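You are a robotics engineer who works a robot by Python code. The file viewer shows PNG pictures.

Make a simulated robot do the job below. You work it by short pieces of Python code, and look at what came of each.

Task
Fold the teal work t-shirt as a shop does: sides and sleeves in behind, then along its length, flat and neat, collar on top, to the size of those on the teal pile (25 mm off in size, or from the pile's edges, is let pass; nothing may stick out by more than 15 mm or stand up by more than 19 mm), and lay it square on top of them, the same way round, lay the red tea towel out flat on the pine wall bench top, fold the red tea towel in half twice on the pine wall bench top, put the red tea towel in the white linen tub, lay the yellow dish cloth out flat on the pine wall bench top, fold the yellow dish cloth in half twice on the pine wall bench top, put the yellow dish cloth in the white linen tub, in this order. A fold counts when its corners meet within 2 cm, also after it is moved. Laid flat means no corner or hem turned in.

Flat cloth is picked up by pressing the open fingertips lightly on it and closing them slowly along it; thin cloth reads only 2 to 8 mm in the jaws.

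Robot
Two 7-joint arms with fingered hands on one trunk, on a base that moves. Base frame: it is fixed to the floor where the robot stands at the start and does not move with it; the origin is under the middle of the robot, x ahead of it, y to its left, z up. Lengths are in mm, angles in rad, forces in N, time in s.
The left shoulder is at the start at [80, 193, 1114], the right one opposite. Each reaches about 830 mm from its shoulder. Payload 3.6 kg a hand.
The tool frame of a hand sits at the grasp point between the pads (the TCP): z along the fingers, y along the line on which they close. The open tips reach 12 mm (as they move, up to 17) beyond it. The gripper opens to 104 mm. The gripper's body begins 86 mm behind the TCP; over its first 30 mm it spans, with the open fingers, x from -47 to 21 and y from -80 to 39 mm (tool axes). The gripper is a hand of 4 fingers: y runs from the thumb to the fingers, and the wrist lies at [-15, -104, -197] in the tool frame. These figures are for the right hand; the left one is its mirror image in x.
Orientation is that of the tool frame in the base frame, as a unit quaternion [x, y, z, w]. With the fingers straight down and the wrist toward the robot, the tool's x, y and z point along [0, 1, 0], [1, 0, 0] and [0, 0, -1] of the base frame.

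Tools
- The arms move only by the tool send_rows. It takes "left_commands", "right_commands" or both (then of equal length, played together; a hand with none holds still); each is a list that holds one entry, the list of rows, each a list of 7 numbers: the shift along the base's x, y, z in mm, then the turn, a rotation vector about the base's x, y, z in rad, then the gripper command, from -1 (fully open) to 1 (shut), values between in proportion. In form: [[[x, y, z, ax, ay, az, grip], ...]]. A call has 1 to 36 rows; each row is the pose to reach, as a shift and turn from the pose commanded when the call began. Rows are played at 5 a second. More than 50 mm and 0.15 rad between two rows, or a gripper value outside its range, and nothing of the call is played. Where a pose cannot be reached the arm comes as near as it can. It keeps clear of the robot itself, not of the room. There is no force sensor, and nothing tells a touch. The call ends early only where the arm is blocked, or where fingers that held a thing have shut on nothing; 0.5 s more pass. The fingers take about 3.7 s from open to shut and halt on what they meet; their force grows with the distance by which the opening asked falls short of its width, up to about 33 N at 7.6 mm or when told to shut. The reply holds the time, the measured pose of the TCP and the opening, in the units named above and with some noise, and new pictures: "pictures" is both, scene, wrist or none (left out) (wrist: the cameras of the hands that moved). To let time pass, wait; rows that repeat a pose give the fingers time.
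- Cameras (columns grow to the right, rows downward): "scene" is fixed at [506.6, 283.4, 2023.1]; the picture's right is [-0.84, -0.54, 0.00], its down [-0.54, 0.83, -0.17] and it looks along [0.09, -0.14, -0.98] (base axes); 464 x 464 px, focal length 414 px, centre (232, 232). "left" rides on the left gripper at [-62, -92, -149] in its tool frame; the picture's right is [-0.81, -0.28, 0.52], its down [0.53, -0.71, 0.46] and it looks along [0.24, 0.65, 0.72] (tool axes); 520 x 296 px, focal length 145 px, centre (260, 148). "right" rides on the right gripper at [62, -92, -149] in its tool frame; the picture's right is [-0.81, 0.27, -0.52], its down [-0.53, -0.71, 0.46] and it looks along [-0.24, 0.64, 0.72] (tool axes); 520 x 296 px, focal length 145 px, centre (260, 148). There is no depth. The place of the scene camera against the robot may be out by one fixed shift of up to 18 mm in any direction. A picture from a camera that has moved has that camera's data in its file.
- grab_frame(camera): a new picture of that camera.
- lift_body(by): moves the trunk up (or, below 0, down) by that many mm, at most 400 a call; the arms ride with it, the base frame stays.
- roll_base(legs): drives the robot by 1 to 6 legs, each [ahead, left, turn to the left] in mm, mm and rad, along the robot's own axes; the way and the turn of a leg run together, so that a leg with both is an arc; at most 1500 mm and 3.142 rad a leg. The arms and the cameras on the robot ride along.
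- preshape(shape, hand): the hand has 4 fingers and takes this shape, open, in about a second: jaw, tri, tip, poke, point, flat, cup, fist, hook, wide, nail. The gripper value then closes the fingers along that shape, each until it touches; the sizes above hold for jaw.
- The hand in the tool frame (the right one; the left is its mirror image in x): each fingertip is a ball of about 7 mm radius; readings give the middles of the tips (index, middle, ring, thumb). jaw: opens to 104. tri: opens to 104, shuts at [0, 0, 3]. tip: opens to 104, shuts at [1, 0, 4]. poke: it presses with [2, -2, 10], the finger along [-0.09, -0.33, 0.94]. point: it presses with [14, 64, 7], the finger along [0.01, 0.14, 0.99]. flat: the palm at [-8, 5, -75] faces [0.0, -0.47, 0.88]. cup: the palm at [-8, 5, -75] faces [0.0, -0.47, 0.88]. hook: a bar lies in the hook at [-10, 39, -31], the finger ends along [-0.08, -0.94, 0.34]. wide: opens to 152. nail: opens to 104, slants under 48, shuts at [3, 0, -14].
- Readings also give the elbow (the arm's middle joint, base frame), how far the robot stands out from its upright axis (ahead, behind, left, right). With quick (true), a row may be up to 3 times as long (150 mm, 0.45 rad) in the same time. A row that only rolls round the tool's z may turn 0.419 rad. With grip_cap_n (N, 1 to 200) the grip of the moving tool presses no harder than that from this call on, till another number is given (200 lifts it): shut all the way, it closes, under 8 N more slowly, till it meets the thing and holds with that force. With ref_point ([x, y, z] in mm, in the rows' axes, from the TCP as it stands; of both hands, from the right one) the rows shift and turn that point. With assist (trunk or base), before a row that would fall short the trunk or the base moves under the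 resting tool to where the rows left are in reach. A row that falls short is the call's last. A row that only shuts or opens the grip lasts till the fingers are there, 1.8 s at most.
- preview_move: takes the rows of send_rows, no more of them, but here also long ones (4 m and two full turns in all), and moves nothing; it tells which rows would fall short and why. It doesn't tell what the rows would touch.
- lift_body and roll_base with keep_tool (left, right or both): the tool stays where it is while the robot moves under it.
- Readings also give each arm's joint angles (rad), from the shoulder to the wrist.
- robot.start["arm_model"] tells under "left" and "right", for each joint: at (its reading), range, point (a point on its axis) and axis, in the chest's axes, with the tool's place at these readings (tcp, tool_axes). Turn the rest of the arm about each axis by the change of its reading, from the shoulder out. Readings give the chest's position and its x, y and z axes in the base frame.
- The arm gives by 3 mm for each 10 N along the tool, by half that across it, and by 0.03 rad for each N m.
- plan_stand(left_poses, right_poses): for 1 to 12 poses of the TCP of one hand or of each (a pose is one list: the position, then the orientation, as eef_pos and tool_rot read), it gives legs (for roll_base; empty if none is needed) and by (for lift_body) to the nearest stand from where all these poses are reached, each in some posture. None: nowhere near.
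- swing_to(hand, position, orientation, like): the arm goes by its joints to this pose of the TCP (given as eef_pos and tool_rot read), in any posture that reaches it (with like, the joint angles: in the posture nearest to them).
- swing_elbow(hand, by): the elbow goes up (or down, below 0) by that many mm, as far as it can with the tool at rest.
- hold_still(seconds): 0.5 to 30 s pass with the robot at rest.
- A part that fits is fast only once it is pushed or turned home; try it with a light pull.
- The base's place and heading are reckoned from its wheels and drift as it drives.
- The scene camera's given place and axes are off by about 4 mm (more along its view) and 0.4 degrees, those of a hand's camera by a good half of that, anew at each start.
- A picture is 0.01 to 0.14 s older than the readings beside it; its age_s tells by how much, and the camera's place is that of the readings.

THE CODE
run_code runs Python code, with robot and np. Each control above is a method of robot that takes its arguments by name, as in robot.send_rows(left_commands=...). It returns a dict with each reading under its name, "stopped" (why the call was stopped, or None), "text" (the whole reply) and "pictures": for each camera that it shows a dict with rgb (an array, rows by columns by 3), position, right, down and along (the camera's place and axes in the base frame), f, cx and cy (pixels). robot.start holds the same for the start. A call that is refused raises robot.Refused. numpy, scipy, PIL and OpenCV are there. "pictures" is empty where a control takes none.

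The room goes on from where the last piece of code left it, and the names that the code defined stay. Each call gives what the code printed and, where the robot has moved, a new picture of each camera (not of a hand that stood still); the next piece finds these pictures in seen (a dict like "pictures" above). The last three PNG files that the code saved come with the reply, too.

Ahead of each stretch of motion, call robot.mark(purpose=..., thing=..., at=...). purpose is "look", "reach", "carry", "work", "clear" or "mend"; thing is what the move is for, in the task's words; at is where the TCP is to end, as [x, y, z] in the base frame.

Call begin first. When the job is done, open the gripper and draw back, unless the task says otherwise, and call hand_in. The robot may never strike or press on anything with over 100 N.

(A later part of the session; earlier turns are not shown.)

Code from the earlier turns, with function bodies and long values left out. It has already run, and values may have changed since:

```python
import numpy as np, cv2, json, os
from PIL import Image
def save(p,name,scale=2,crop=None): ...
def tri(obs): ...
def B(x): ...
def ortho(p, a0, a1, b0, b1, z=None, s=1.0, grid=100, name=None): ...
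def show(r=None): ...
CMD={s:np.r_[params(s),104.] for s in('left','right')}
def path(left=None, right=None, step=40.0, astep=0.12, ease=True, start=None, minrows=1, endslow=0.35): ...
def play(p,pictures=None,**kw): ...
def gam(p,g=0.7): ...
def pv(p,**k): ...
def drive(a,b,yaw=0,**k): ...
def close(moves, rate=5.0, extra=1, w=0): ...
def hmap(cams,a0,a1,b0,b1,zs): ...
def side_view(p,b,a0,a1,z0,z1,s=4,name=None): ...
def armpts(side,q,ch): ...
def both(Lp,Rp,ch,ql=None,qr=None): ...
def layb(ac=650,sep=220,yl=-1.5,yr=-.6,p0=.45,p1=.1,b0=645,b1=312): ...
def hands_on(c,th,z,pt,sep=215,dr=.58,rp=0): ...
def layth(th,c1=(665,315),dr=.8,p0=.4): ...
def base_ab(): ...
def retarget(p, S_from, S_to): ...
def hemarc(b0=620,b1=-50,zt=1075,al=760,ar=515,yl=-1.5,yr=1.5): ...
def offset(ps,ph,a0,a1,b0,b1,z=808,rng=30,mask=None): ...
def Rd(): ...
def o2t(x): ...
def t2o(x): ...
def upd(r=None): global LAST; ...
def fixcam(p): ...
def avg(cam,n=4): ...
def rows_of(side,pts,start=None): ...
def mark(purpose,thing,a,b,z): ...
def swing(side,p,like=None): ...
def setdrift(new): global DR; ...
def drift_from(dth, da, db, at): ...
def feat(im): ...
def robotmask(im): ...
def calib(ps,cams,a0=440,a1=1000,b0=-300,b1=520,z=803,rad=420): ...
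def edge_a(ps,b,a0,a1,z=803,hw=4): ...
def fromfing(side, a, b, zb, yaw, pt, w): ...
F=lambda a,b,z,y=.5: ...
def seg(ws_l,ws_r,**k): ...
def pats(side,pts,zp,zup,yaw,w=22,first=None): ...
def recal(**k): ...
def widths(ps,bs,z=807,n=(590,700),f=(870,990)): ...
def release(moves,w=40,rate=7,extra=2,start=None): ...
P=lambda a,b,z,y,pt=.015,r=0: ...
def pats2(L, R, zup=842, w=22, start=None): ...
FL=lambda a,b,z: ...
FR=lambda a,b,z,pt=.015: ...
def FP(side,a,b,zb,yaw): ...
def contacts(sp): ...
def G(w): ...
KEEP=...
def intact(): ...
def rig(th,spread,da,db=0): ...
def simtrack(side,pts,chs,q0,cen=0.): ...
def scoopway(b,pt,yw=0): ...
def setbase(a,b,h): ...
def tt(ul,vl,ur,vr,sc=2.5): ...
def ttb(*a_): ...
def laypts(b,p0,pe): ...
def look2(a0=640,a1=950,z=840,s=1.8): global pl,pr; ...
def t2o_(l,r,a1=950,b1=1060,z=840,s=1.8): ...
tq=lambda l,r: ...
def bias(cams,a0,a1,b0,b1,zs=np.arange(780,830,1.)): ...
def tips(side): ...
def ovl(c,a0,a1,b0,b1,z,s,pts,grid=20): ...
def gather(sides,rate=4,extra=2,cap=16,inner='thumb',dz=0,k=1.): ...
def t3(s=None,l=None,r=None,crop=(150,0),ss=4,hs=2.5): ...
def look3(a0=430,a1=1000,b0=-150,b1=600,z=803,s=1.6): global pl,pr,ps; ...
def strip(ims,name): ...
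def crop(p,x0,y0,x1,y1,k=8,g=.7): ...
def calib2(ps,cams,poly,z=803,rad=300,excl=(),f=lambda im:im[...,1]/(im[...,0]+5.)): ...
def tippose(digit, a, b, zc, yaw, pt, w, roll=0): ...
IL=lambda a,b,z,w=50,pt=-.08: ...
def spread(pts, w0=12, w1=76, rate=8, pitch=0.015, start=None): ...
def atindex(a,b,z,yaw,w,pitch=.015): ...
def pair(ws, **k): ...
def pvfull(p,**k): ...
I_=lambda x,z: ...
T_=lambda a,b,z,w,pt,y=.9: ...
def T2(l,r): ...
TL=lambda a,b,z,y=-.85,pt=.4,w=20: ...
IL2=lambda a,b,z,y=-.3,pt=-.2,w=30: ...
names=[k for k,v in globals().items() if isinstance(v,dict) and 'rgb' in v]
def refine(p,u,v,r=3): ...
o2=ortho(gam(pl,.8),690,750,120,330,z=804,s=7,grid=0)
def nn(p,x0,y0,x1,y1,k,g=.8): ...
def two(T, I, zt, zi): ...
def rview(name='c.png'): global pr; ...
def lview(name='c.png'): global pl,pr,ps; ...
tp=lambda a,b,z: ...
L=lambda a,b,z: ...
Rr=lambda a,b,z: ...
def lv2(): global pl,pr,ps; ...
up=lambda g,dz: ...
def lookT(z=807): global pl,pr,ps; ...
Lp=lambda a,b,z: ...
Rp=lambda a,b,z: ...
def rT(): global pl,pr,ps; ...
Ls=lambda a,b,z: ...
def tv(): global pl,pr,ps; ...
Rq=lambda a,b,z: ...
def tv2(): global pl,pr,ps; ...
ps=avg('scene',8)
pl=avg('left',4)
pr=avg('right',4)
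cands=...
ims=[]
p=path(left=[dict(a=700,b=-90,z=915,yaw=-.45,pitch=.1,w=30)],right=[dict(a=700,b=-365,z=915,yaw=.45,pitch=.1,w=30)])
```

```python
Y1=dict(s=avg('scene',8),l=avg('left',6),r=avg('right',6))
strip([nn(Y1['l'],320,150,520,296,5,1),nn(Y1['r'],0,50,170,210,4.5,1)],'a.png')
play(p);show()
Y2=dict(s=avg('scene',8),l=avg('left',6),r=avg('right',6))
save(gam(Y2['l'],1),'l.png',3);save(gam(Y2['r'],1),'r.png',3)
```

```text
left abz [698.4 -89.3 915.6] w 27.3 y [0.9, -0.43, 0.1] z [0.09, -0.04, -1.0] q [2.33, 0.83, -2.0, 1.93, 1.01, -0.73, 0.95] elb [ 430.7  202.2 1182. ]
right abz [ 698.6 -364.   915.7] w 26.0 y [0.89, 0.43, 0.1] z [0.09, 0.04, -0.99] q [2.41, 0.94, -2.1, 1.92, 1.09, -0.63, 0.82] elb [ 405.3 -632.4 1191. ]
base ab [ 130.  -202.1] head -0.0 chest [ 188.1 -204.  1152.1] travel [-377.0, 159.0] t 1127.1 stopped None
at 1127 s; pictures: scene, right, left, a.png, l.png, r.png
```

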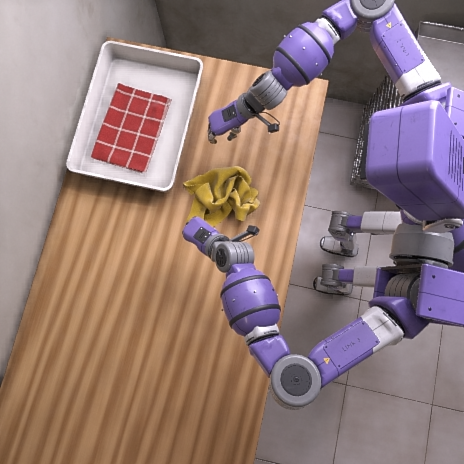

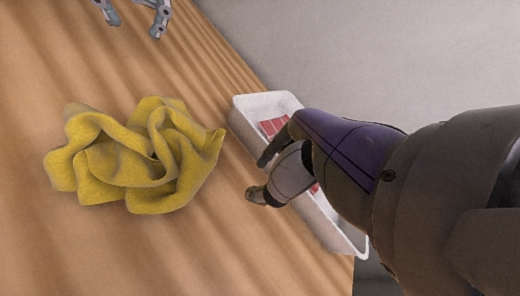

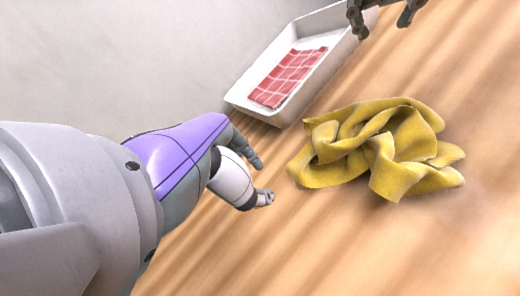

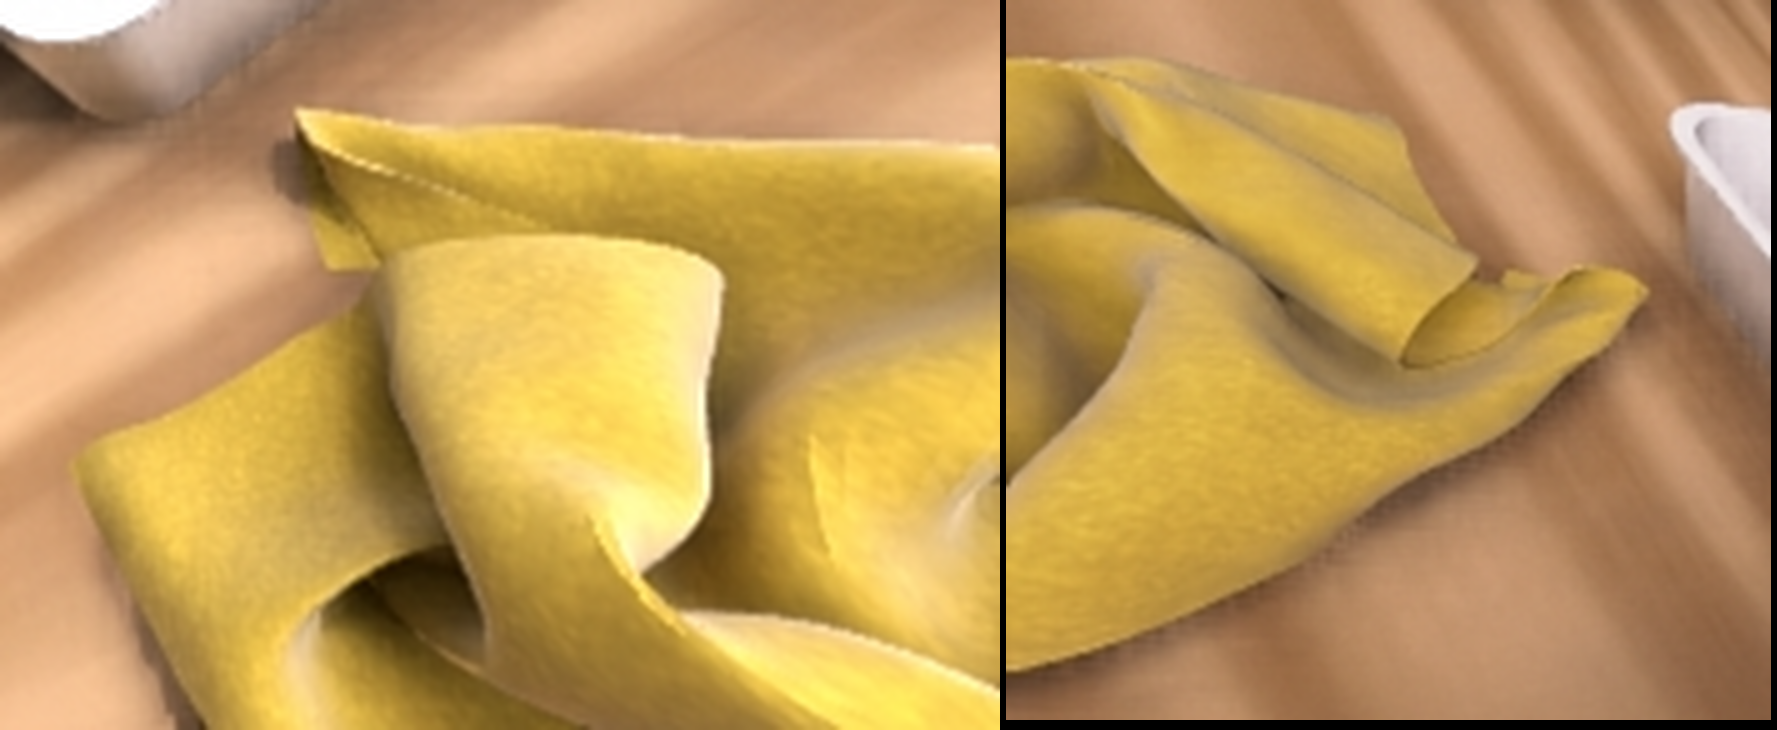

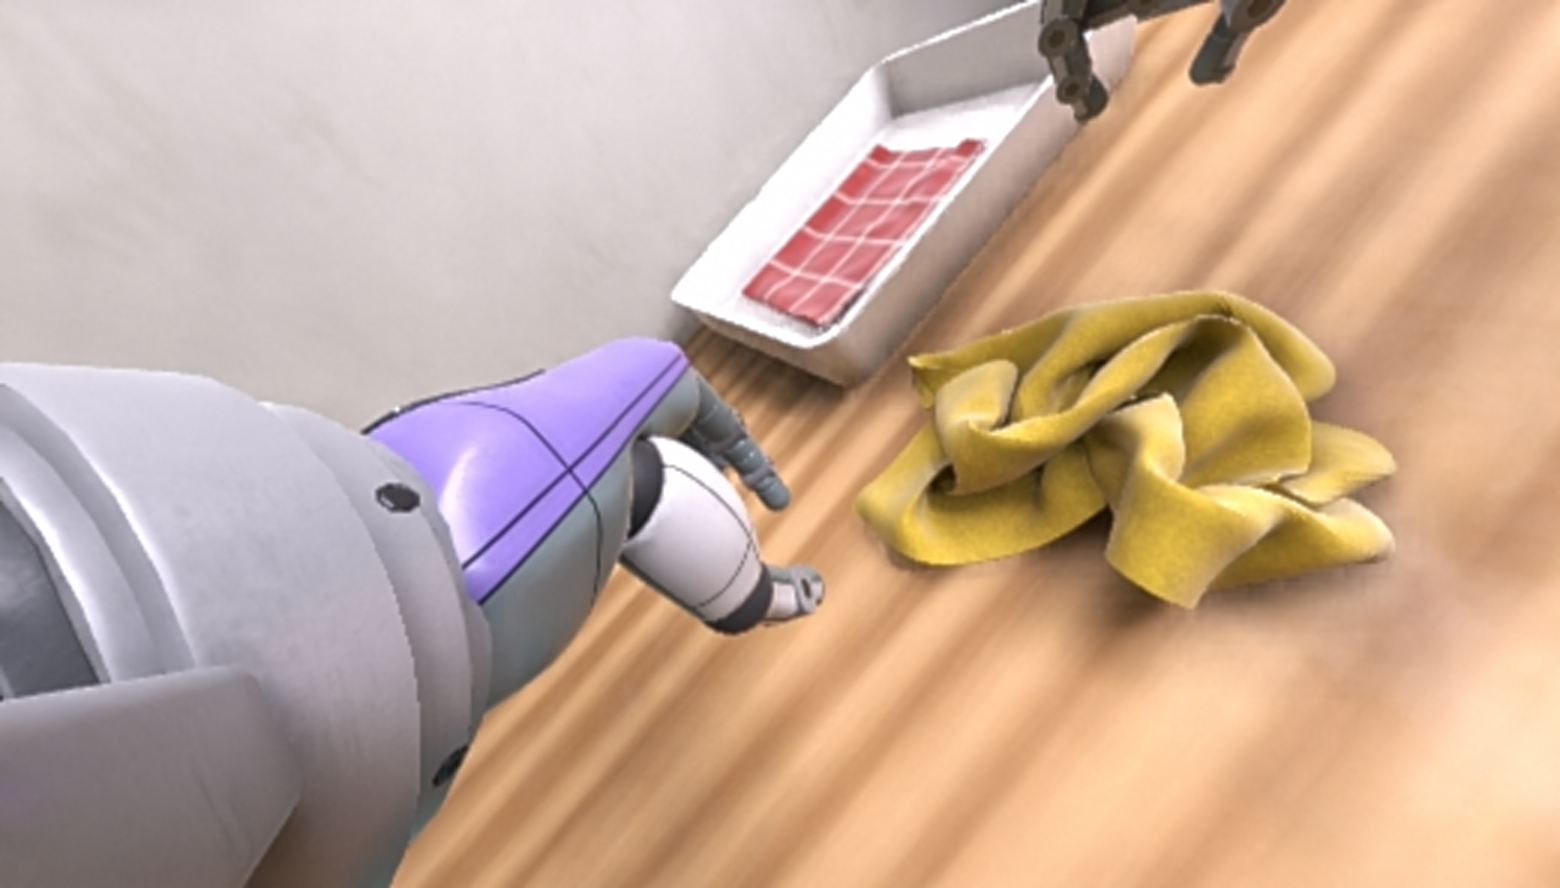

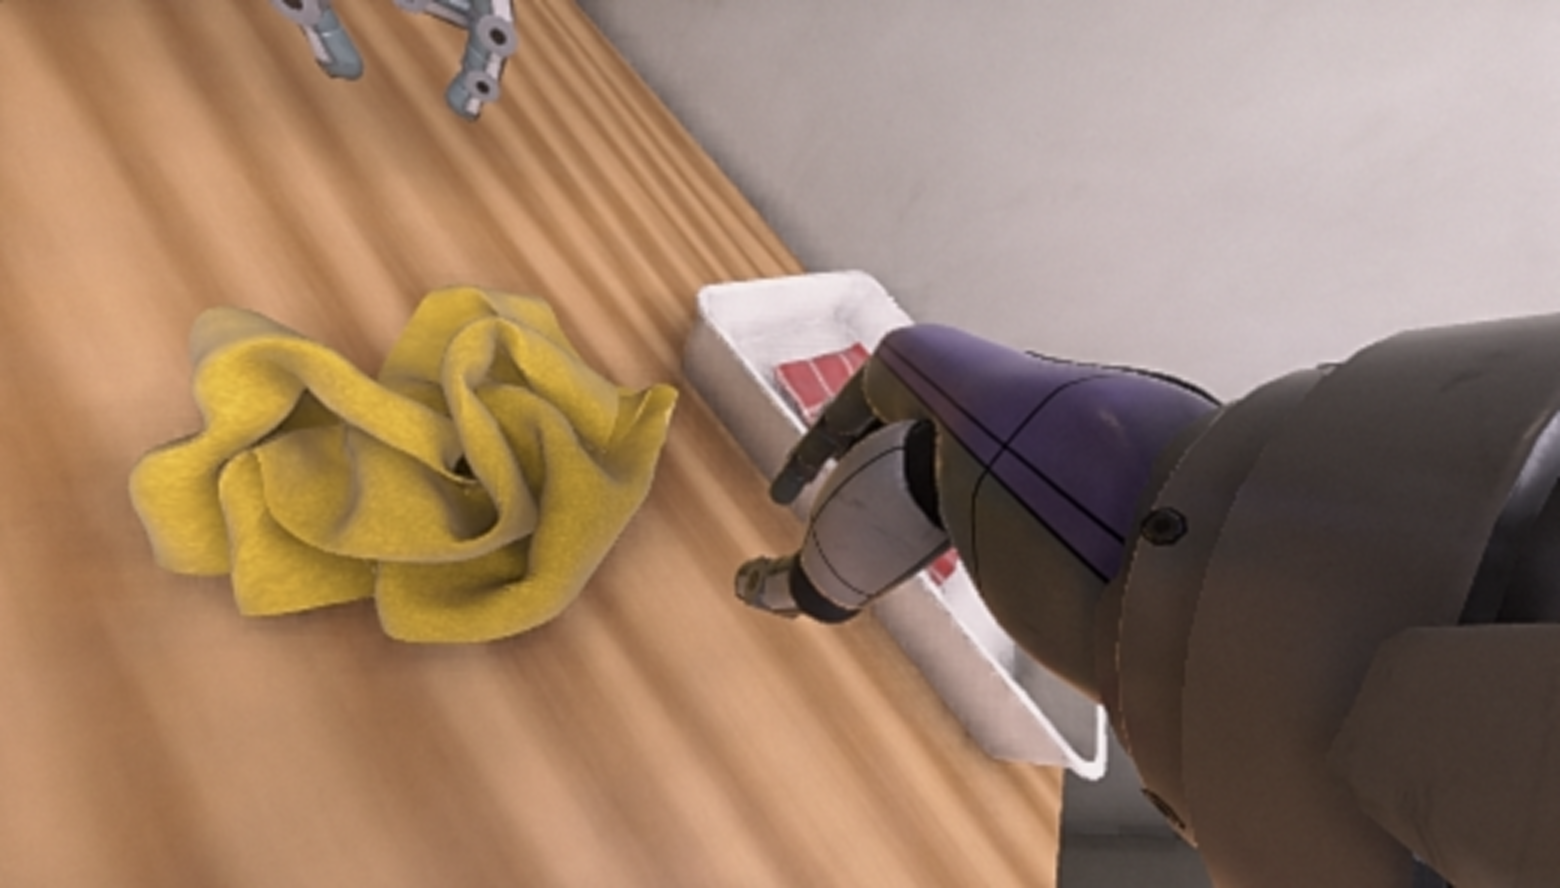

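```python
pl,pr,ps=Y2['l'],Y2['r'],Y2['s']
Image.fromarray(nn(pl,275,85,475,215,8,.9)).save('l.png')
Image.fromarray(nn(pr,35,85,235,225,8,.7)).save('r.png')
ortho(gam(ps,.9),520,840,-360,-70,z=820,s=3.2,grid=50,name='o.png')
```

```text
at 1127 s; pictures: l.png, r.png, o.png
```

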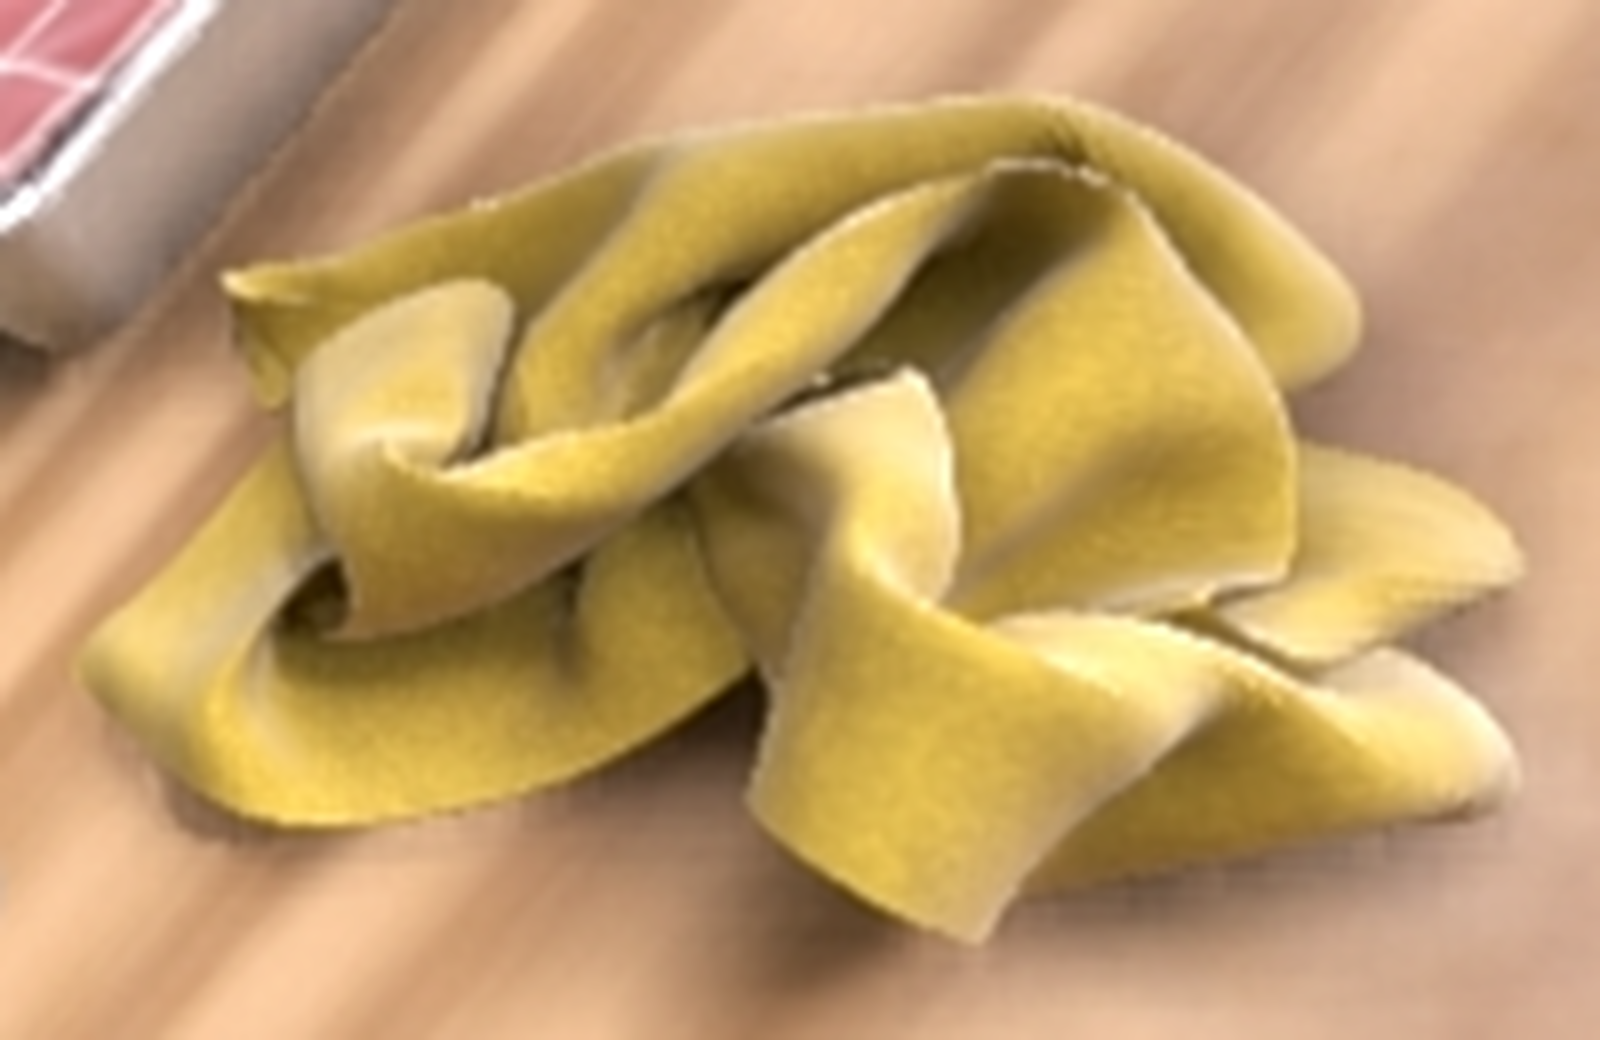

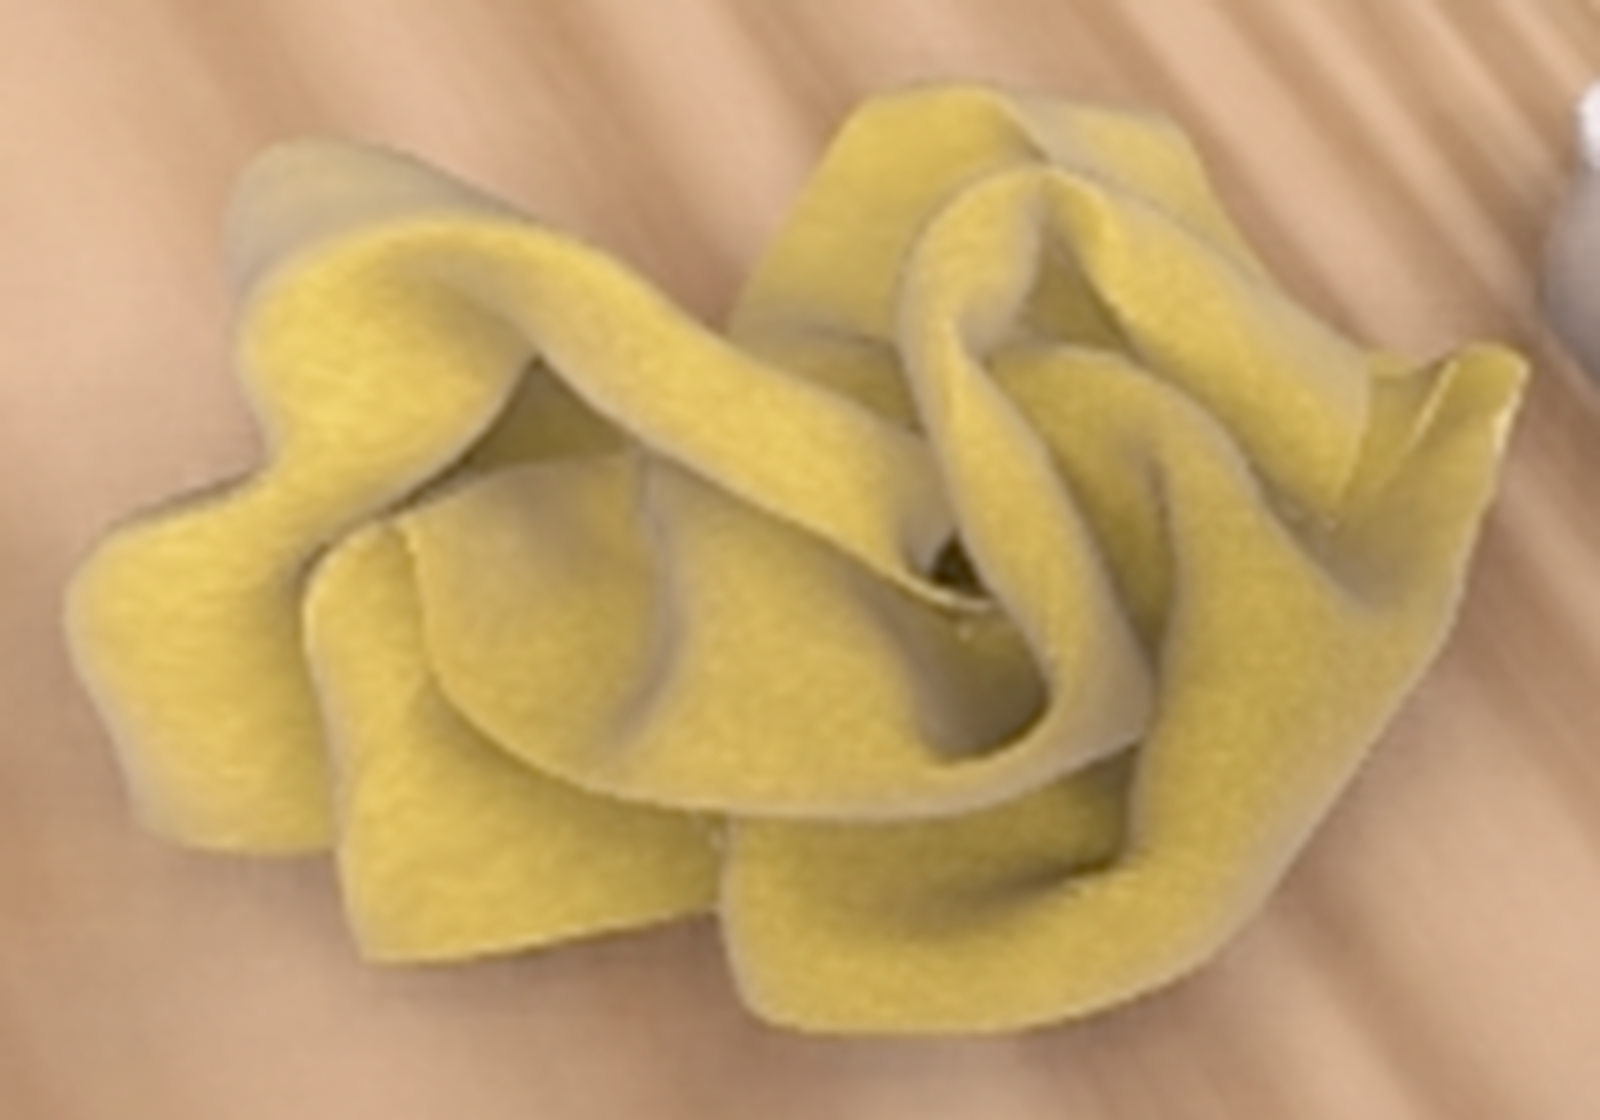

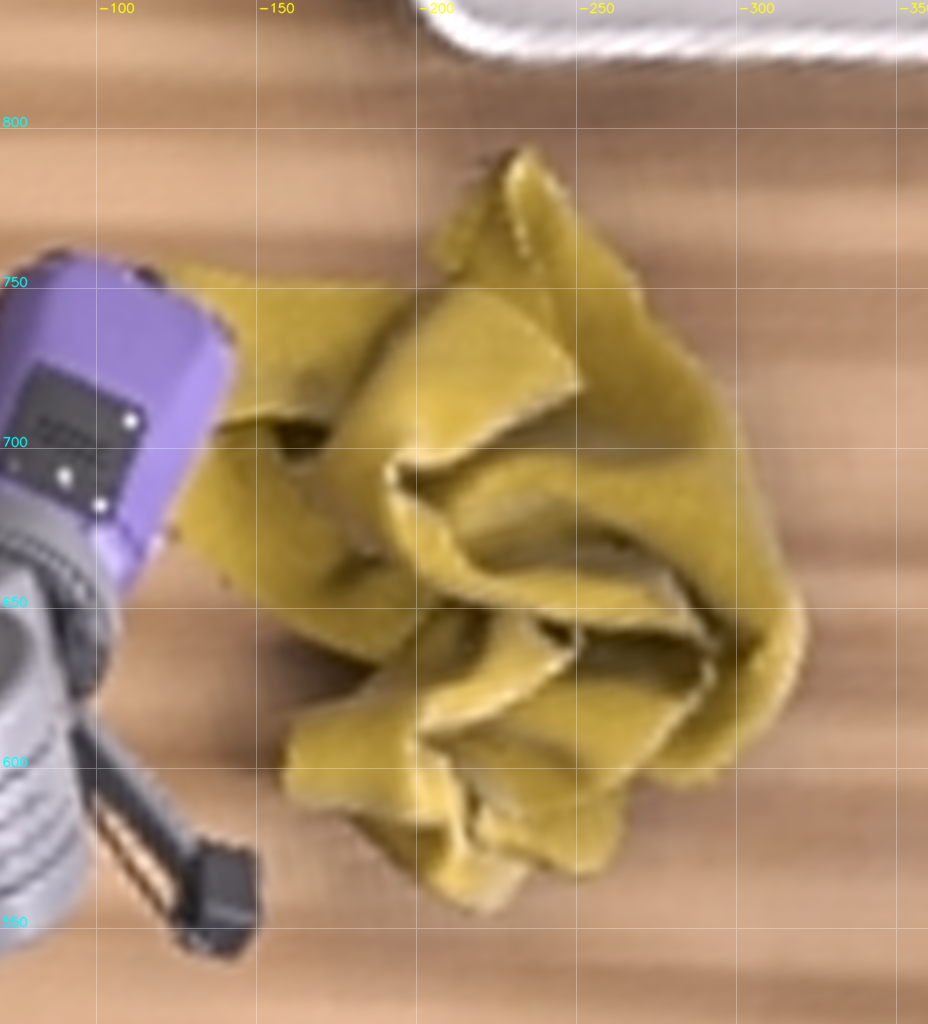

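```python
def TT(*obs):
    x,e=tri([(p,u,v) for p,u,v in obs]);return B(x).round(1).tolist(),np.round(e,1)
l1,r1,l2,r2=Y1['l'],Y1['r'],Y2['l'],Y2['r']
print('C1',TT((l1,385,203.6),(r1,110.9,110.4),(l2,309,135.6),(r2,206.3,129.4)))
print('tip',TT((l1,379.4,172),(r1,142.4,114.9),(l2,302.8,119.8),(r2,226,131.3)))
print('left lobe',TT((l1,335,242),(r1,86.4,76.7),(l2,285,167.5),(r2,181.9,100)))
print('tube',TT((l1,464,204),(r1,88.7,130.4)))
print('near-left ear',TT((l2,275+980/8,85+940/8),(r2,35+250/8,85+165/8)))
print('ear2',TT((l2,275+750/8,85+800/8),(r2,35+330/8,85+140/8)))
print('nearR',TT((l2,275+1522/8,85+570/8),(r2,35+365/8,85+955/8)))
hmap([l2,r2],540,800,-330,-100,np.arange(800,890,2.))
```

```text
C1 ([764.0, -215.9, 800.7], array([2. , 2.8, 0.4, 3.4]))
tip ([796.8, -243.9, 812.0], array([0.5, 1.1, 1.1, 1.6]))
left lobe ([762.1, -128.1, 801.2], array([0.8, 1.2, 0.9, 2.1]))
tube ([719.6, -261.1, 811.4], array([0.8, 0.8]))
near-left ear ([591.6, -159.3, 847.5], array([3.6, 3.6]))
ear2 ([609.2, -160.3, 853.5], array([5.8, 5.8]))
nearR ([564.3, -260.9, 802.9], array([1.4, 1.4]))
   b -110 -130 -150 -170 -190 -210 -230 -250 -270 -290 -310
 790  806  832  830  804  804  802  882  852  852  800  800
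 770  806  852  802  804  810  808    .  856  874  808  800
 750  836  808  836  836  830  820  816  818  812  812  824
 730  862  862  860  862  834  824  824  820  812  816  848
 710  886  886  884  882  866  872  836  818  816  822  822
 690  808  808    .  826    .  844  838  840  838    .  822
 670  806  804  850  826  850  848  844  840  840  842    .
 650  824  802  824    .    .  844  848  848  844  840    .
 630  830  830  836    .  858  852  842  838  840    .    .
 610  832  840  848    .  864  846  842  832  828  828  852
 590  824  842  848    .    .  842    .    .  804  808  840
 570  836  850  860  818    .  836    .    .  804  840  834
 550  830  844  854  800    .  876  876  814  840  830  812
at 1127 s; pictures: none, as the robot has not moved
```

```python
mark('reach','yellow dish cloth',735,-146,813)
g=two((713,-147),(755,-145),810,809.6);print(np.round(g,2))
up=list(g);up[2]+=45;up[0]+=2
p=path(left=[tuple(up),g],step=30,endslow=.25);print(pv(p))
play(p,grip_cap_n=12);show();print(tips('left'))
pl=avg('left',4);pr=avg('right',4)
strip([nn(pl,200,100,400,260,5,.9),nn(pr,100,40,260,200,5,.7)],'a.png')
```

```text
[ 734.7 -146.   813.1    0.1    0.     0.    28.1]
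9 rows: every row is in reach
left abz [ 734.  -145.5  814.1] w 26.8 y [1.0, 0.05, 0.01] z [0.01, -0.0, -1.0] q [2.08, 0.44, -1.98, 1.61, 0.81, -1.03, 1.57] elb [ 498.3   96.7 1126.9]
right abz [ 698.7 -364.   916.1] w 26.0 y [0.89, 0.43, 0.1] z [0.09, 0.04, -0.99] q [2.41, 0.94, -2.11, 1.92, 1.1, -0.63, 0.82] elb [ 405.3 -632.4 1191. ]
base ab [ 130. -202.] head -0.0 chest [ 187.9 -203.9 1152.1] travel [-377.0, 159.0] t 1129.3 stopped None
[[754.8, -144.6, 810.3], [712.3, -146.6, 810.4]]
at 1129 s; pictures: scene, left, a.png
```

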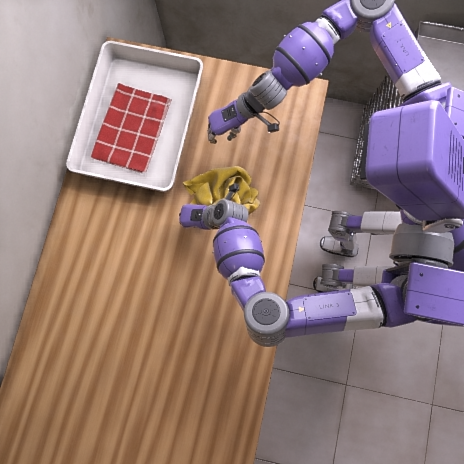

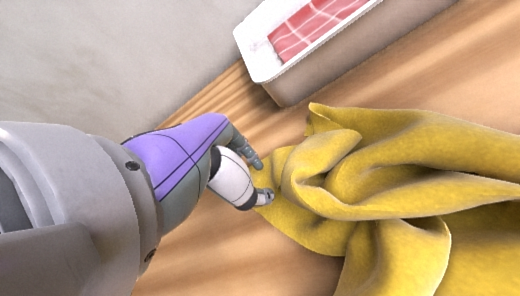

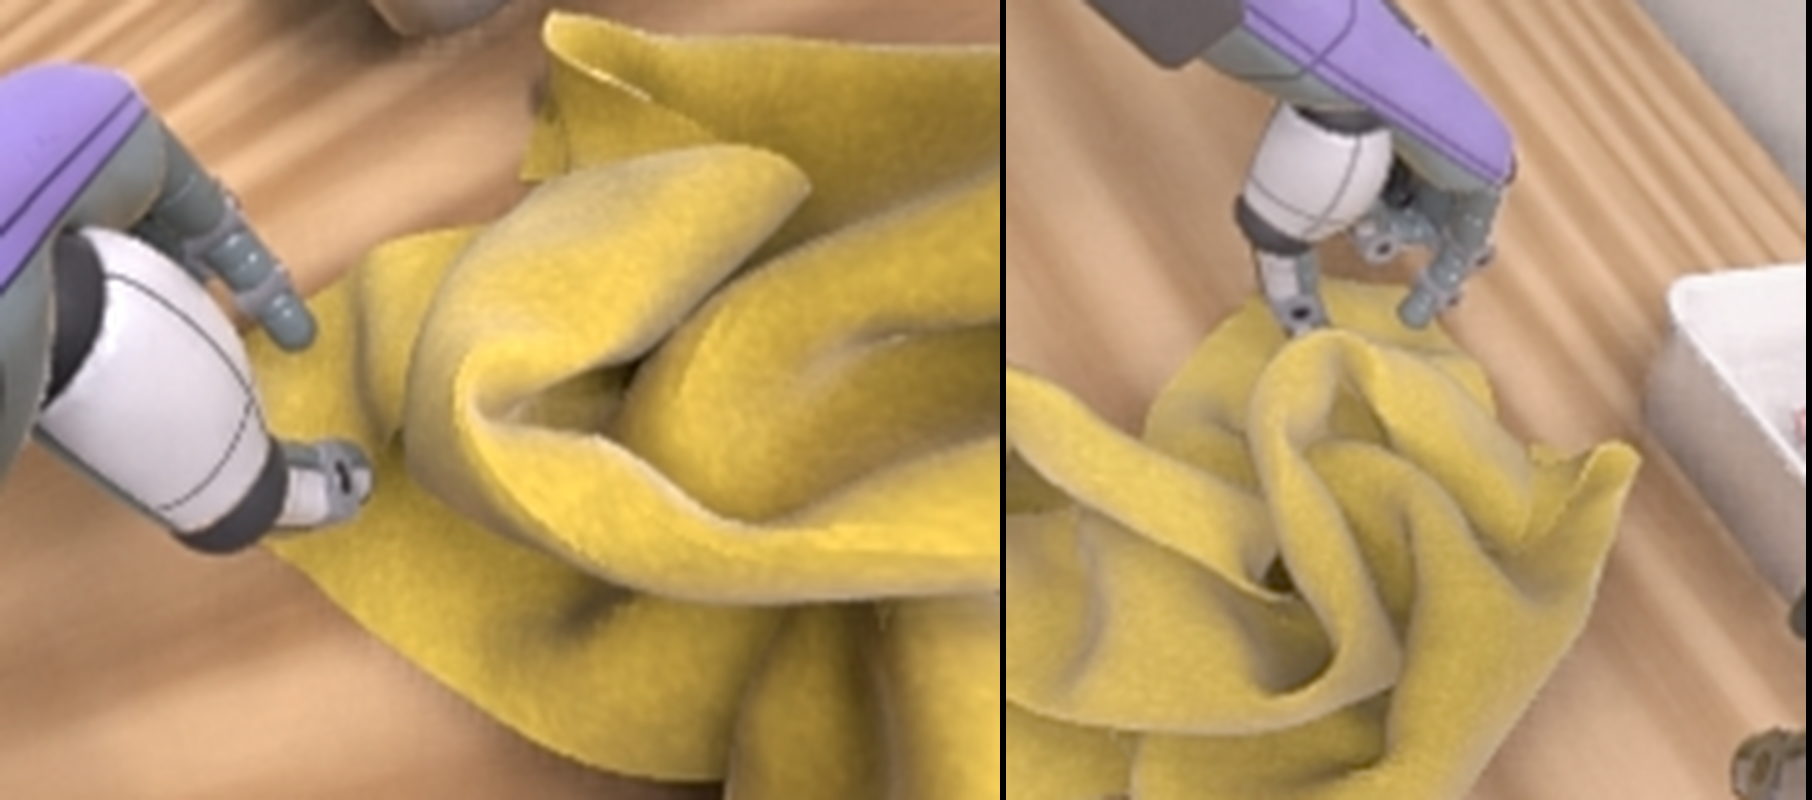

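```python
mark('work','yellow dish cloth',740,-60,930)
r=gather(['left'],rate=4,extra=2,cap=12,dz=-.3);show()
p=path(left=[dict(a=724,b=-140,z=845),dict(a=740,b=-70,z=910)],step=25);print(pv(p));play(p);show()
pl=avg('left',4);pr=avg('right',4);ps=avg('scene',6)
strip([nn(pl,200,80,480,296,3.5,.9),nn(pr,20,10,260,230,3.5,.7)],'a.png')
```

```text
left abz [ 720.7 -145.5  813.4] w 4.4 y [1.0, 0.05, 0.01] z [0.01, -0.0, -1.0] q [2.08, 0.46, -1.98, 1.67, 0.78, -1.06, 1.61] elb [ 496.7  102.3 1126. ]
right abz [ 698.7 -364.   915.9] w 26.0 y [0.89, 0.43, 0.1] z [0.09, 0.04, -0.99] q [2.41, 0.94, -2.11, 1.92, 1.1, -0.63, 0.82] elb [ 405.3 -632.4 1191. ]
base ab [ 130. -202.] head -0.0 chest [ 188.  -203.8 1152.1] travel [-377.0, 159.0] t 1131.7 stopped None
7 rows: every row is in reach
STOPPED stopped in row 6 (left hand): the held thing left the tool; the commanded pose is now the measured one
time_s: 1133.1
left_eef_pos: [708.5, 108.2, 899.0]
left_tool_rot: [0.593, 0.805, 0.004, 0.005]
left_gripper_width: 0.0
left_shape: tip
left_fingertips: [[-1.9, 4.8, 3.8], [7.8, -4.2, -49.8], [24.7, -7.5, -57.8], [0.6, -5.4, 2.6]]
left_joint angles: [2.241, 0.627, -1.929, 1.745, 0.969, -1.077, 1.4]
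left_elbow: [393.0, 276.0, 1174.0]
right_eef_pos: [743.1, -164.1, 915.9]
right_tool_rot: [0.418, 0.907, 0.047, 0.022]
right_gripper_width: 26.0
right_shape: tip
right_fingertips: [[0.0, 21.8, 3.4], [-7.4, -4.3, -47.5], [-25.3, -6.9, -55.0], [0.0, -21.9, 2.7]]
right_joint angles: [2.402, 0.939, -2.107, 1.922, 1.093, -0.627, 0.826]
right_elbow: [527.0, -498.0, 1192.0]
left joints allow a turn about the tool's z of: [2.094, -2.094]
trunk travel left (down, up): [-377.0, 159.0]
robot x, y, heading: [152.8, -154.4, 0.258]
stands out: [640.0, 260.0, 430.0, 500.0]
chest position: [208.1, -138.0, 1153.9]
chest axes: [[0.8381, 0.2209, -0.4987], [-0.2549, 0.967, -0.0002], [0.4822, 0.1273, 0.8668]]
stopped in row 6 (left hand): the held thing left the tool; the commanded pose is now the measured one
left abz [733.9 -91.6 899. ] w 0.0 y [1.0, 0.05, 0.01] z [0.01, -0.0, -1.0] q [2.24, 0.63, -1.93, 1.74, 0.97, -1.08, 1.4] elb [ 470.9  150.4 1174. ]
right abz [ 698.7 -363.8  915.9] w 26.0 y [0.89, 0.43, 0.1] z [0.09, 0.04, -0.99] q [2.4, 0.94, -2.11, 1.92, 1.09, -0.63, 0.83] elb [ 405.3 -632.4 1192. ]
base ab [ 129.9 -205.5] head 0.003 chest [ 187.6 -203.6 1153.9] travel [-377.0, 159.0] t 1133.1 stopped stopped in row 6 (left hand): the held thing left the tool; the commanded pose is now the measured one
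at 1133 s; pictures: scene, left, a.png
```

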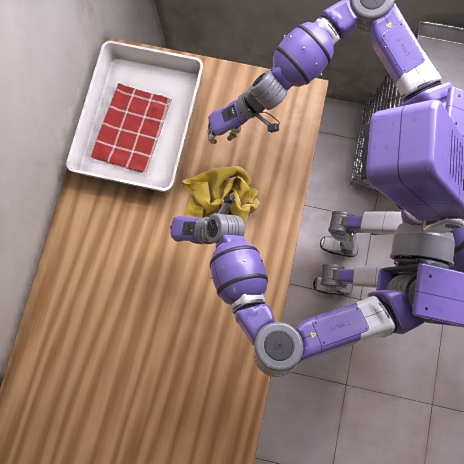

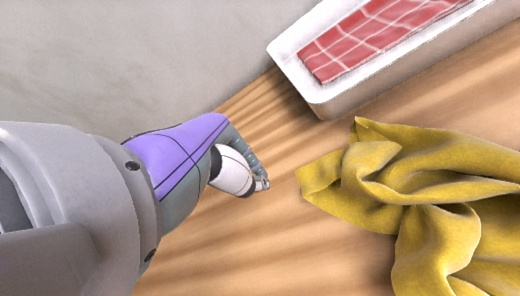

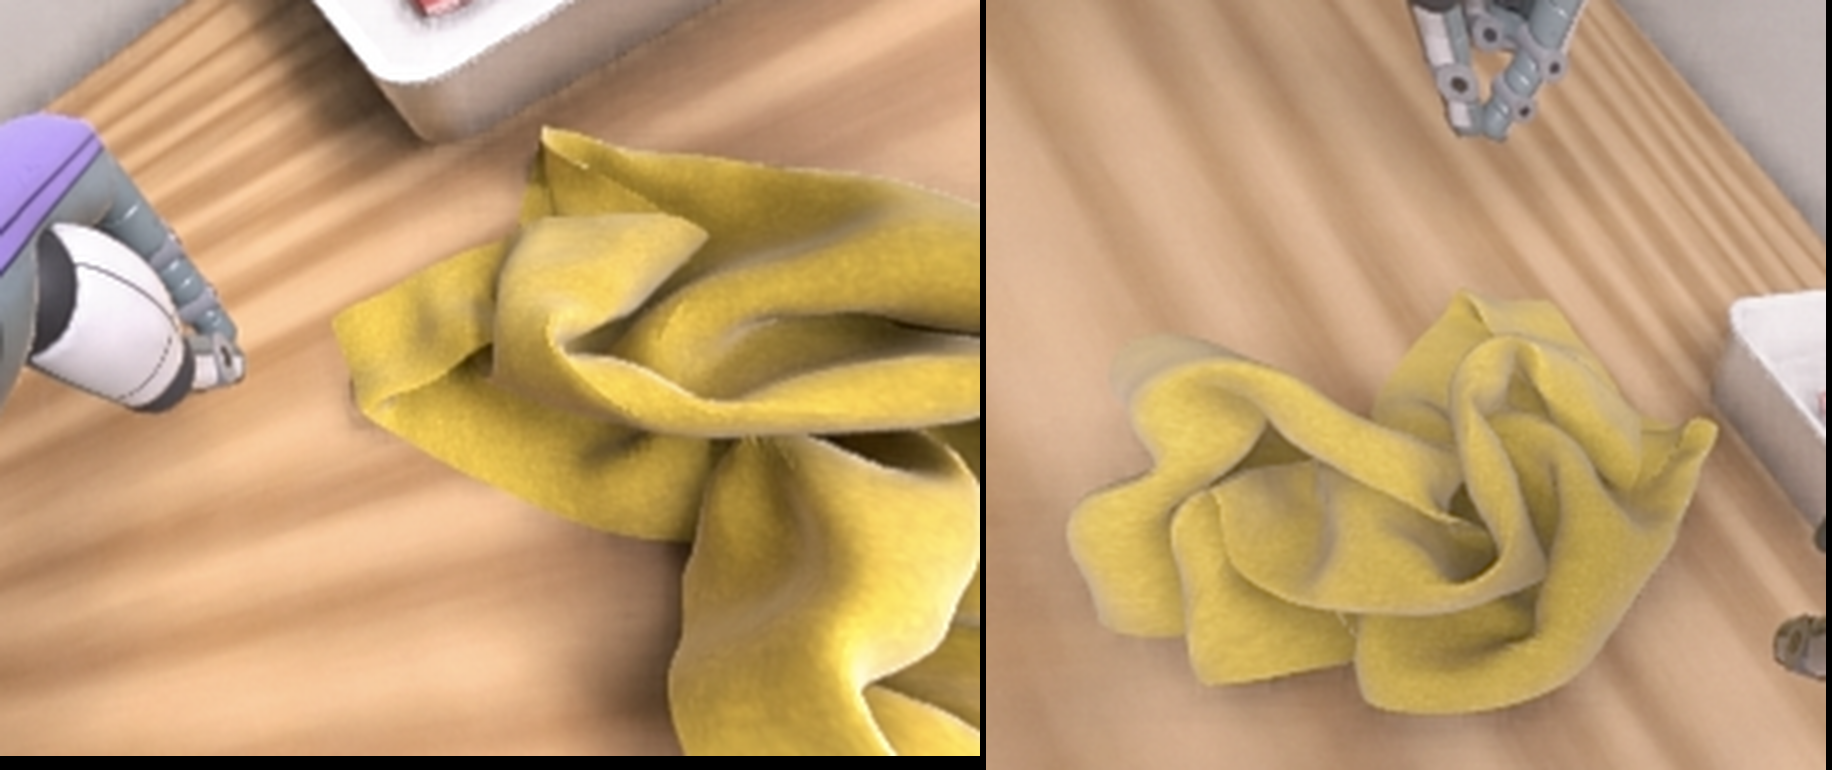

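```python
print('ridgeL',TT((pl,303.4,197.7),(pr,156,92.9)))
print('corner',TT((pl,294.9,171.4),(pr,180.6,96.3)))
print('ridge mid',TT((pl,200+420/3.5,80+386/3.5),(pr,163,105.7)))
strip([nn(pl,285,130,375,235,9,.9),nn(pr,125,80,215,150,10,.7)],'a.png')
strip([ortho(gam(q,.8),640,820,-260,-80,z=803,s=4,grid=20) for q in (pl,pr)],'o.png')
```

```text
ridgeL ([716.3, -112.9, 811.3], array([1., 1.]))
corner ([768.8, -115.8, 798.6], array([0.2, 0.2]))
ridge mid ([717.3, -139.9, 803.5], array([0.4, 0.4]))
at 1133 s; pictures: a.png, o.png
```

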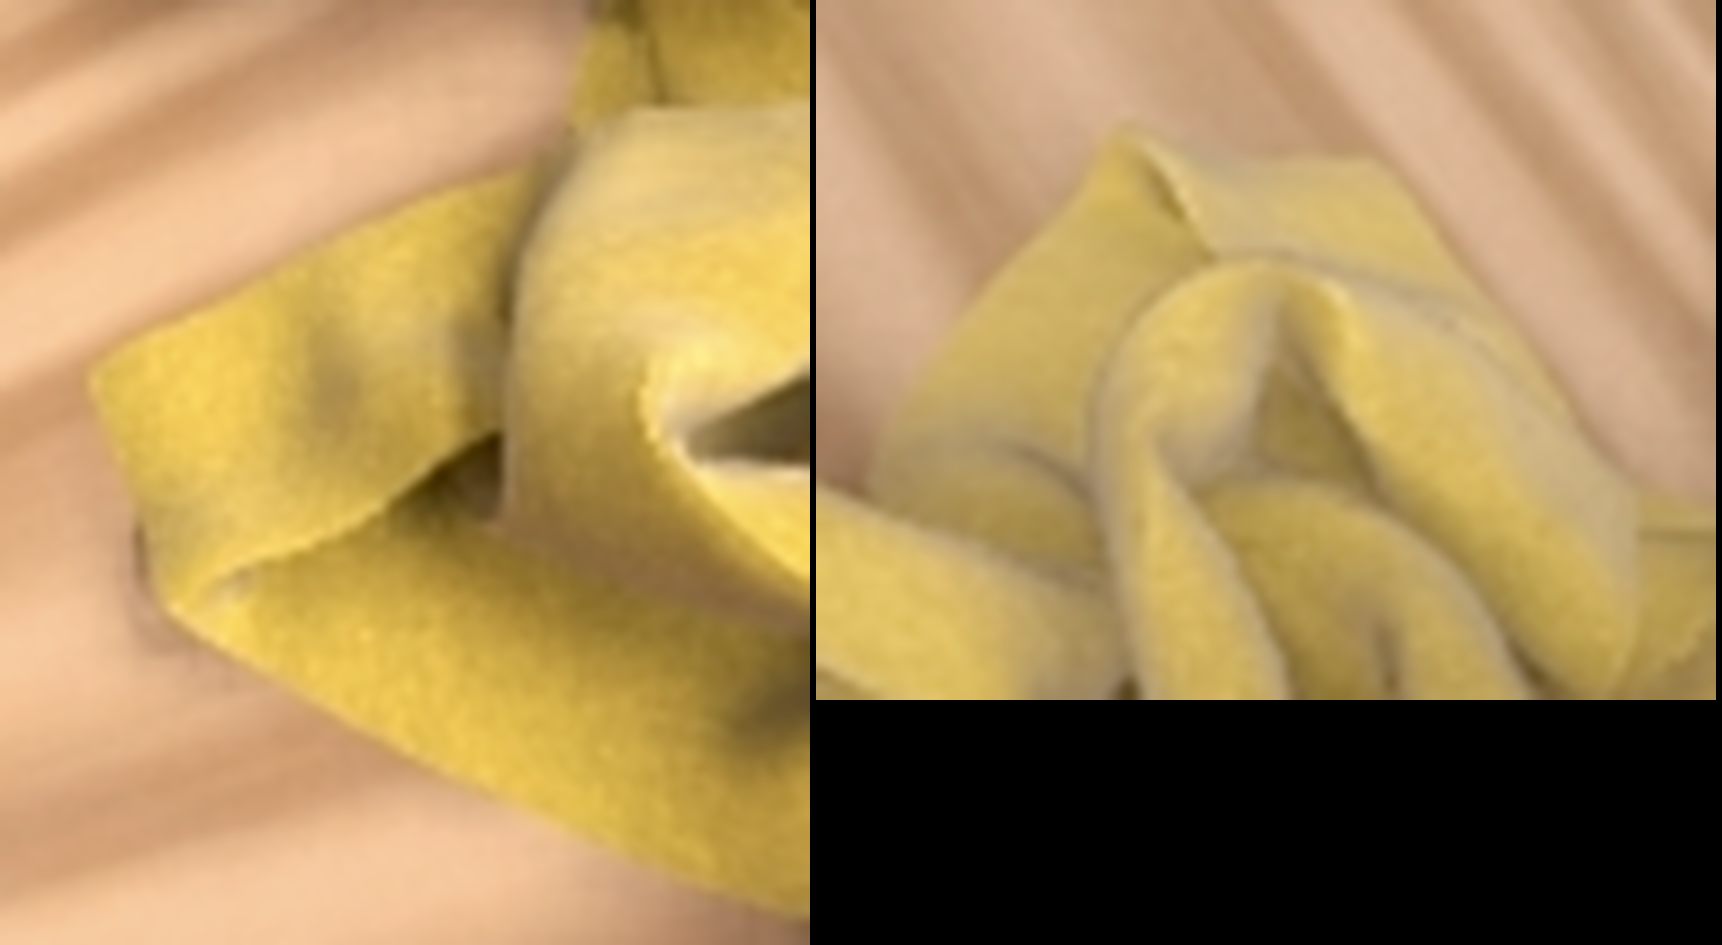

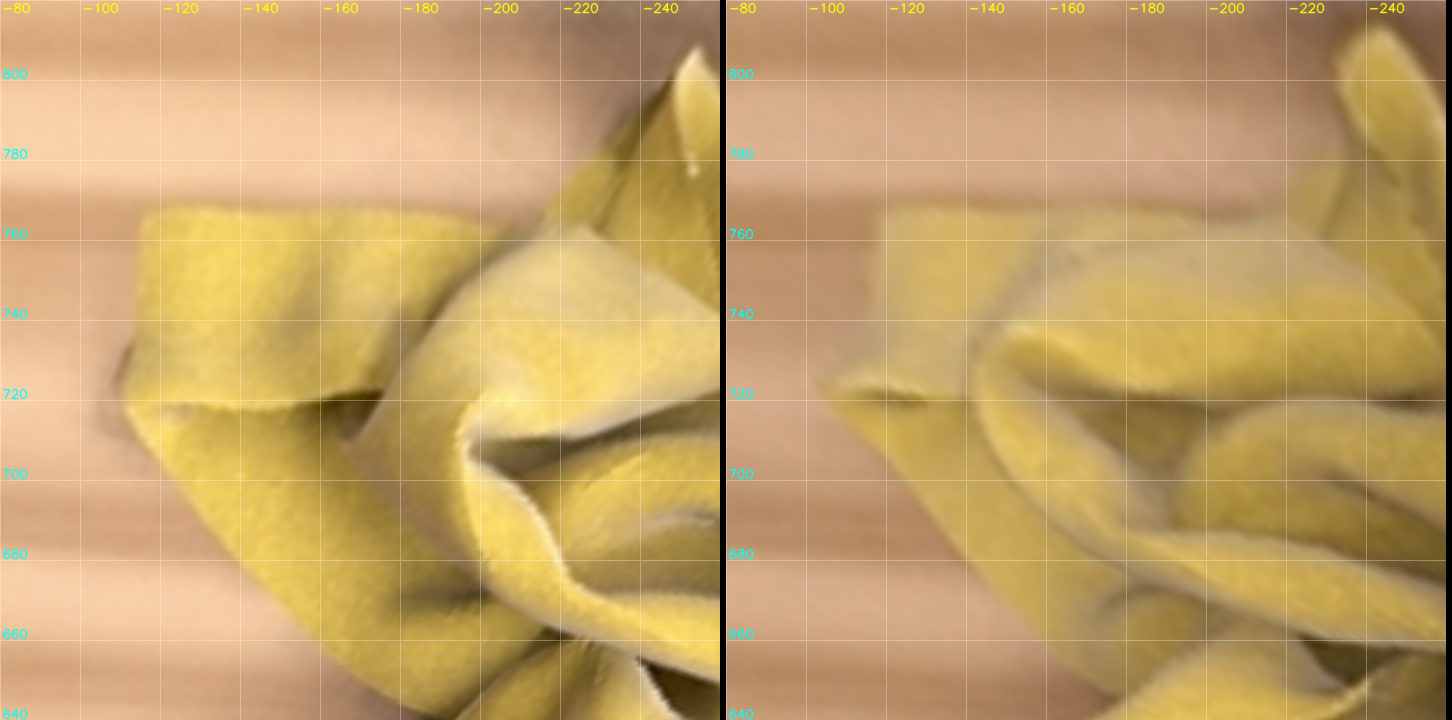

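```python
mark('mend','yellow dish cloth',730,-136,812)
g=two((704,-139),(756,-134),808.8,808.6);print(np.round(g,2))
up=list(g);up[2]+=30
p=path(left=[tuple(up),g],step=22,endslow=.25);print(pv(p))
play(p,grip_cap_n=20);show();print(tips('left'))
c=CMD['left'];p=close({'left':dict(a=c[0]-7)},rate=4,extra=2)
play(p,grip_cap_n=20);show();print(tips('left'))
pl=avg('left',4);pr=avg('right',4)
strip([nn(pl,220,130,330,240,8,.9),nn(pr,125,60,215,150,10,.7)],'a.png')
```

```text
[ 730.6 -136.4  812.     0.1    0.     0.    38.2]
7 rows: every row is in reach
left abz [ 730.7 -136.9  813.5] w 38.5 y [0.99, 0.1, 0.01] z [0.01, -0.0, -1.0] q [2.06, 0.45, -1.96, 1.62, 0.8, -1.08, 1.61] elb [ 496.4  101.4 1124. ]
right abz [ 698.6 -364.   916.1] w 26.0 y [0.89, 0.43, 0.1] z [0.09, 0.04, -0.99] q [2.4, 0.94, -2.11, 1.92, 1.09, -0.63, 0.83] elb [ 405.3 -632.4 1192. ]
base ab [ 130.  -205.5] head 0.003 chest [ 187.4 -203.9 1153.7] travel [-377.0, 159.0] t 1135.0 stopped None
[[756.3, -134.0, 809.0], [703.9, -139.6, 809.4]]
left abz [ 724.3 -136.5  812.7] w 8.3 y [1.0, 0.1, 0.01] z [0.01, -0.0, -1.0] q [2.06, 0.46, -1.96, 1.65, 0.78, -1.09, 1.62] elb [ 495.2  104.8 1123. ]
right abz [ 698.7 -364.   915.9] w 26.0 y [0.89, 0.43, 0.1] z [0.09, 0.04, -0.99] q [2.4, 0.94, -2.11, 1.92, 1.09, -0.63, 0.82] elb [ 405.3 -632.4 1192. ]
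base ab [ 130.  -205.5] head 0.003 chest [ 187.7 -203.8 1153.6] travel [-377.0, 159.0] t 1138.5 stopped None
[[731.3, -136.6, 811.0], [717.9, -138.2, 811.3]]
at 1139 s; pictures: scene, left, a.png
```

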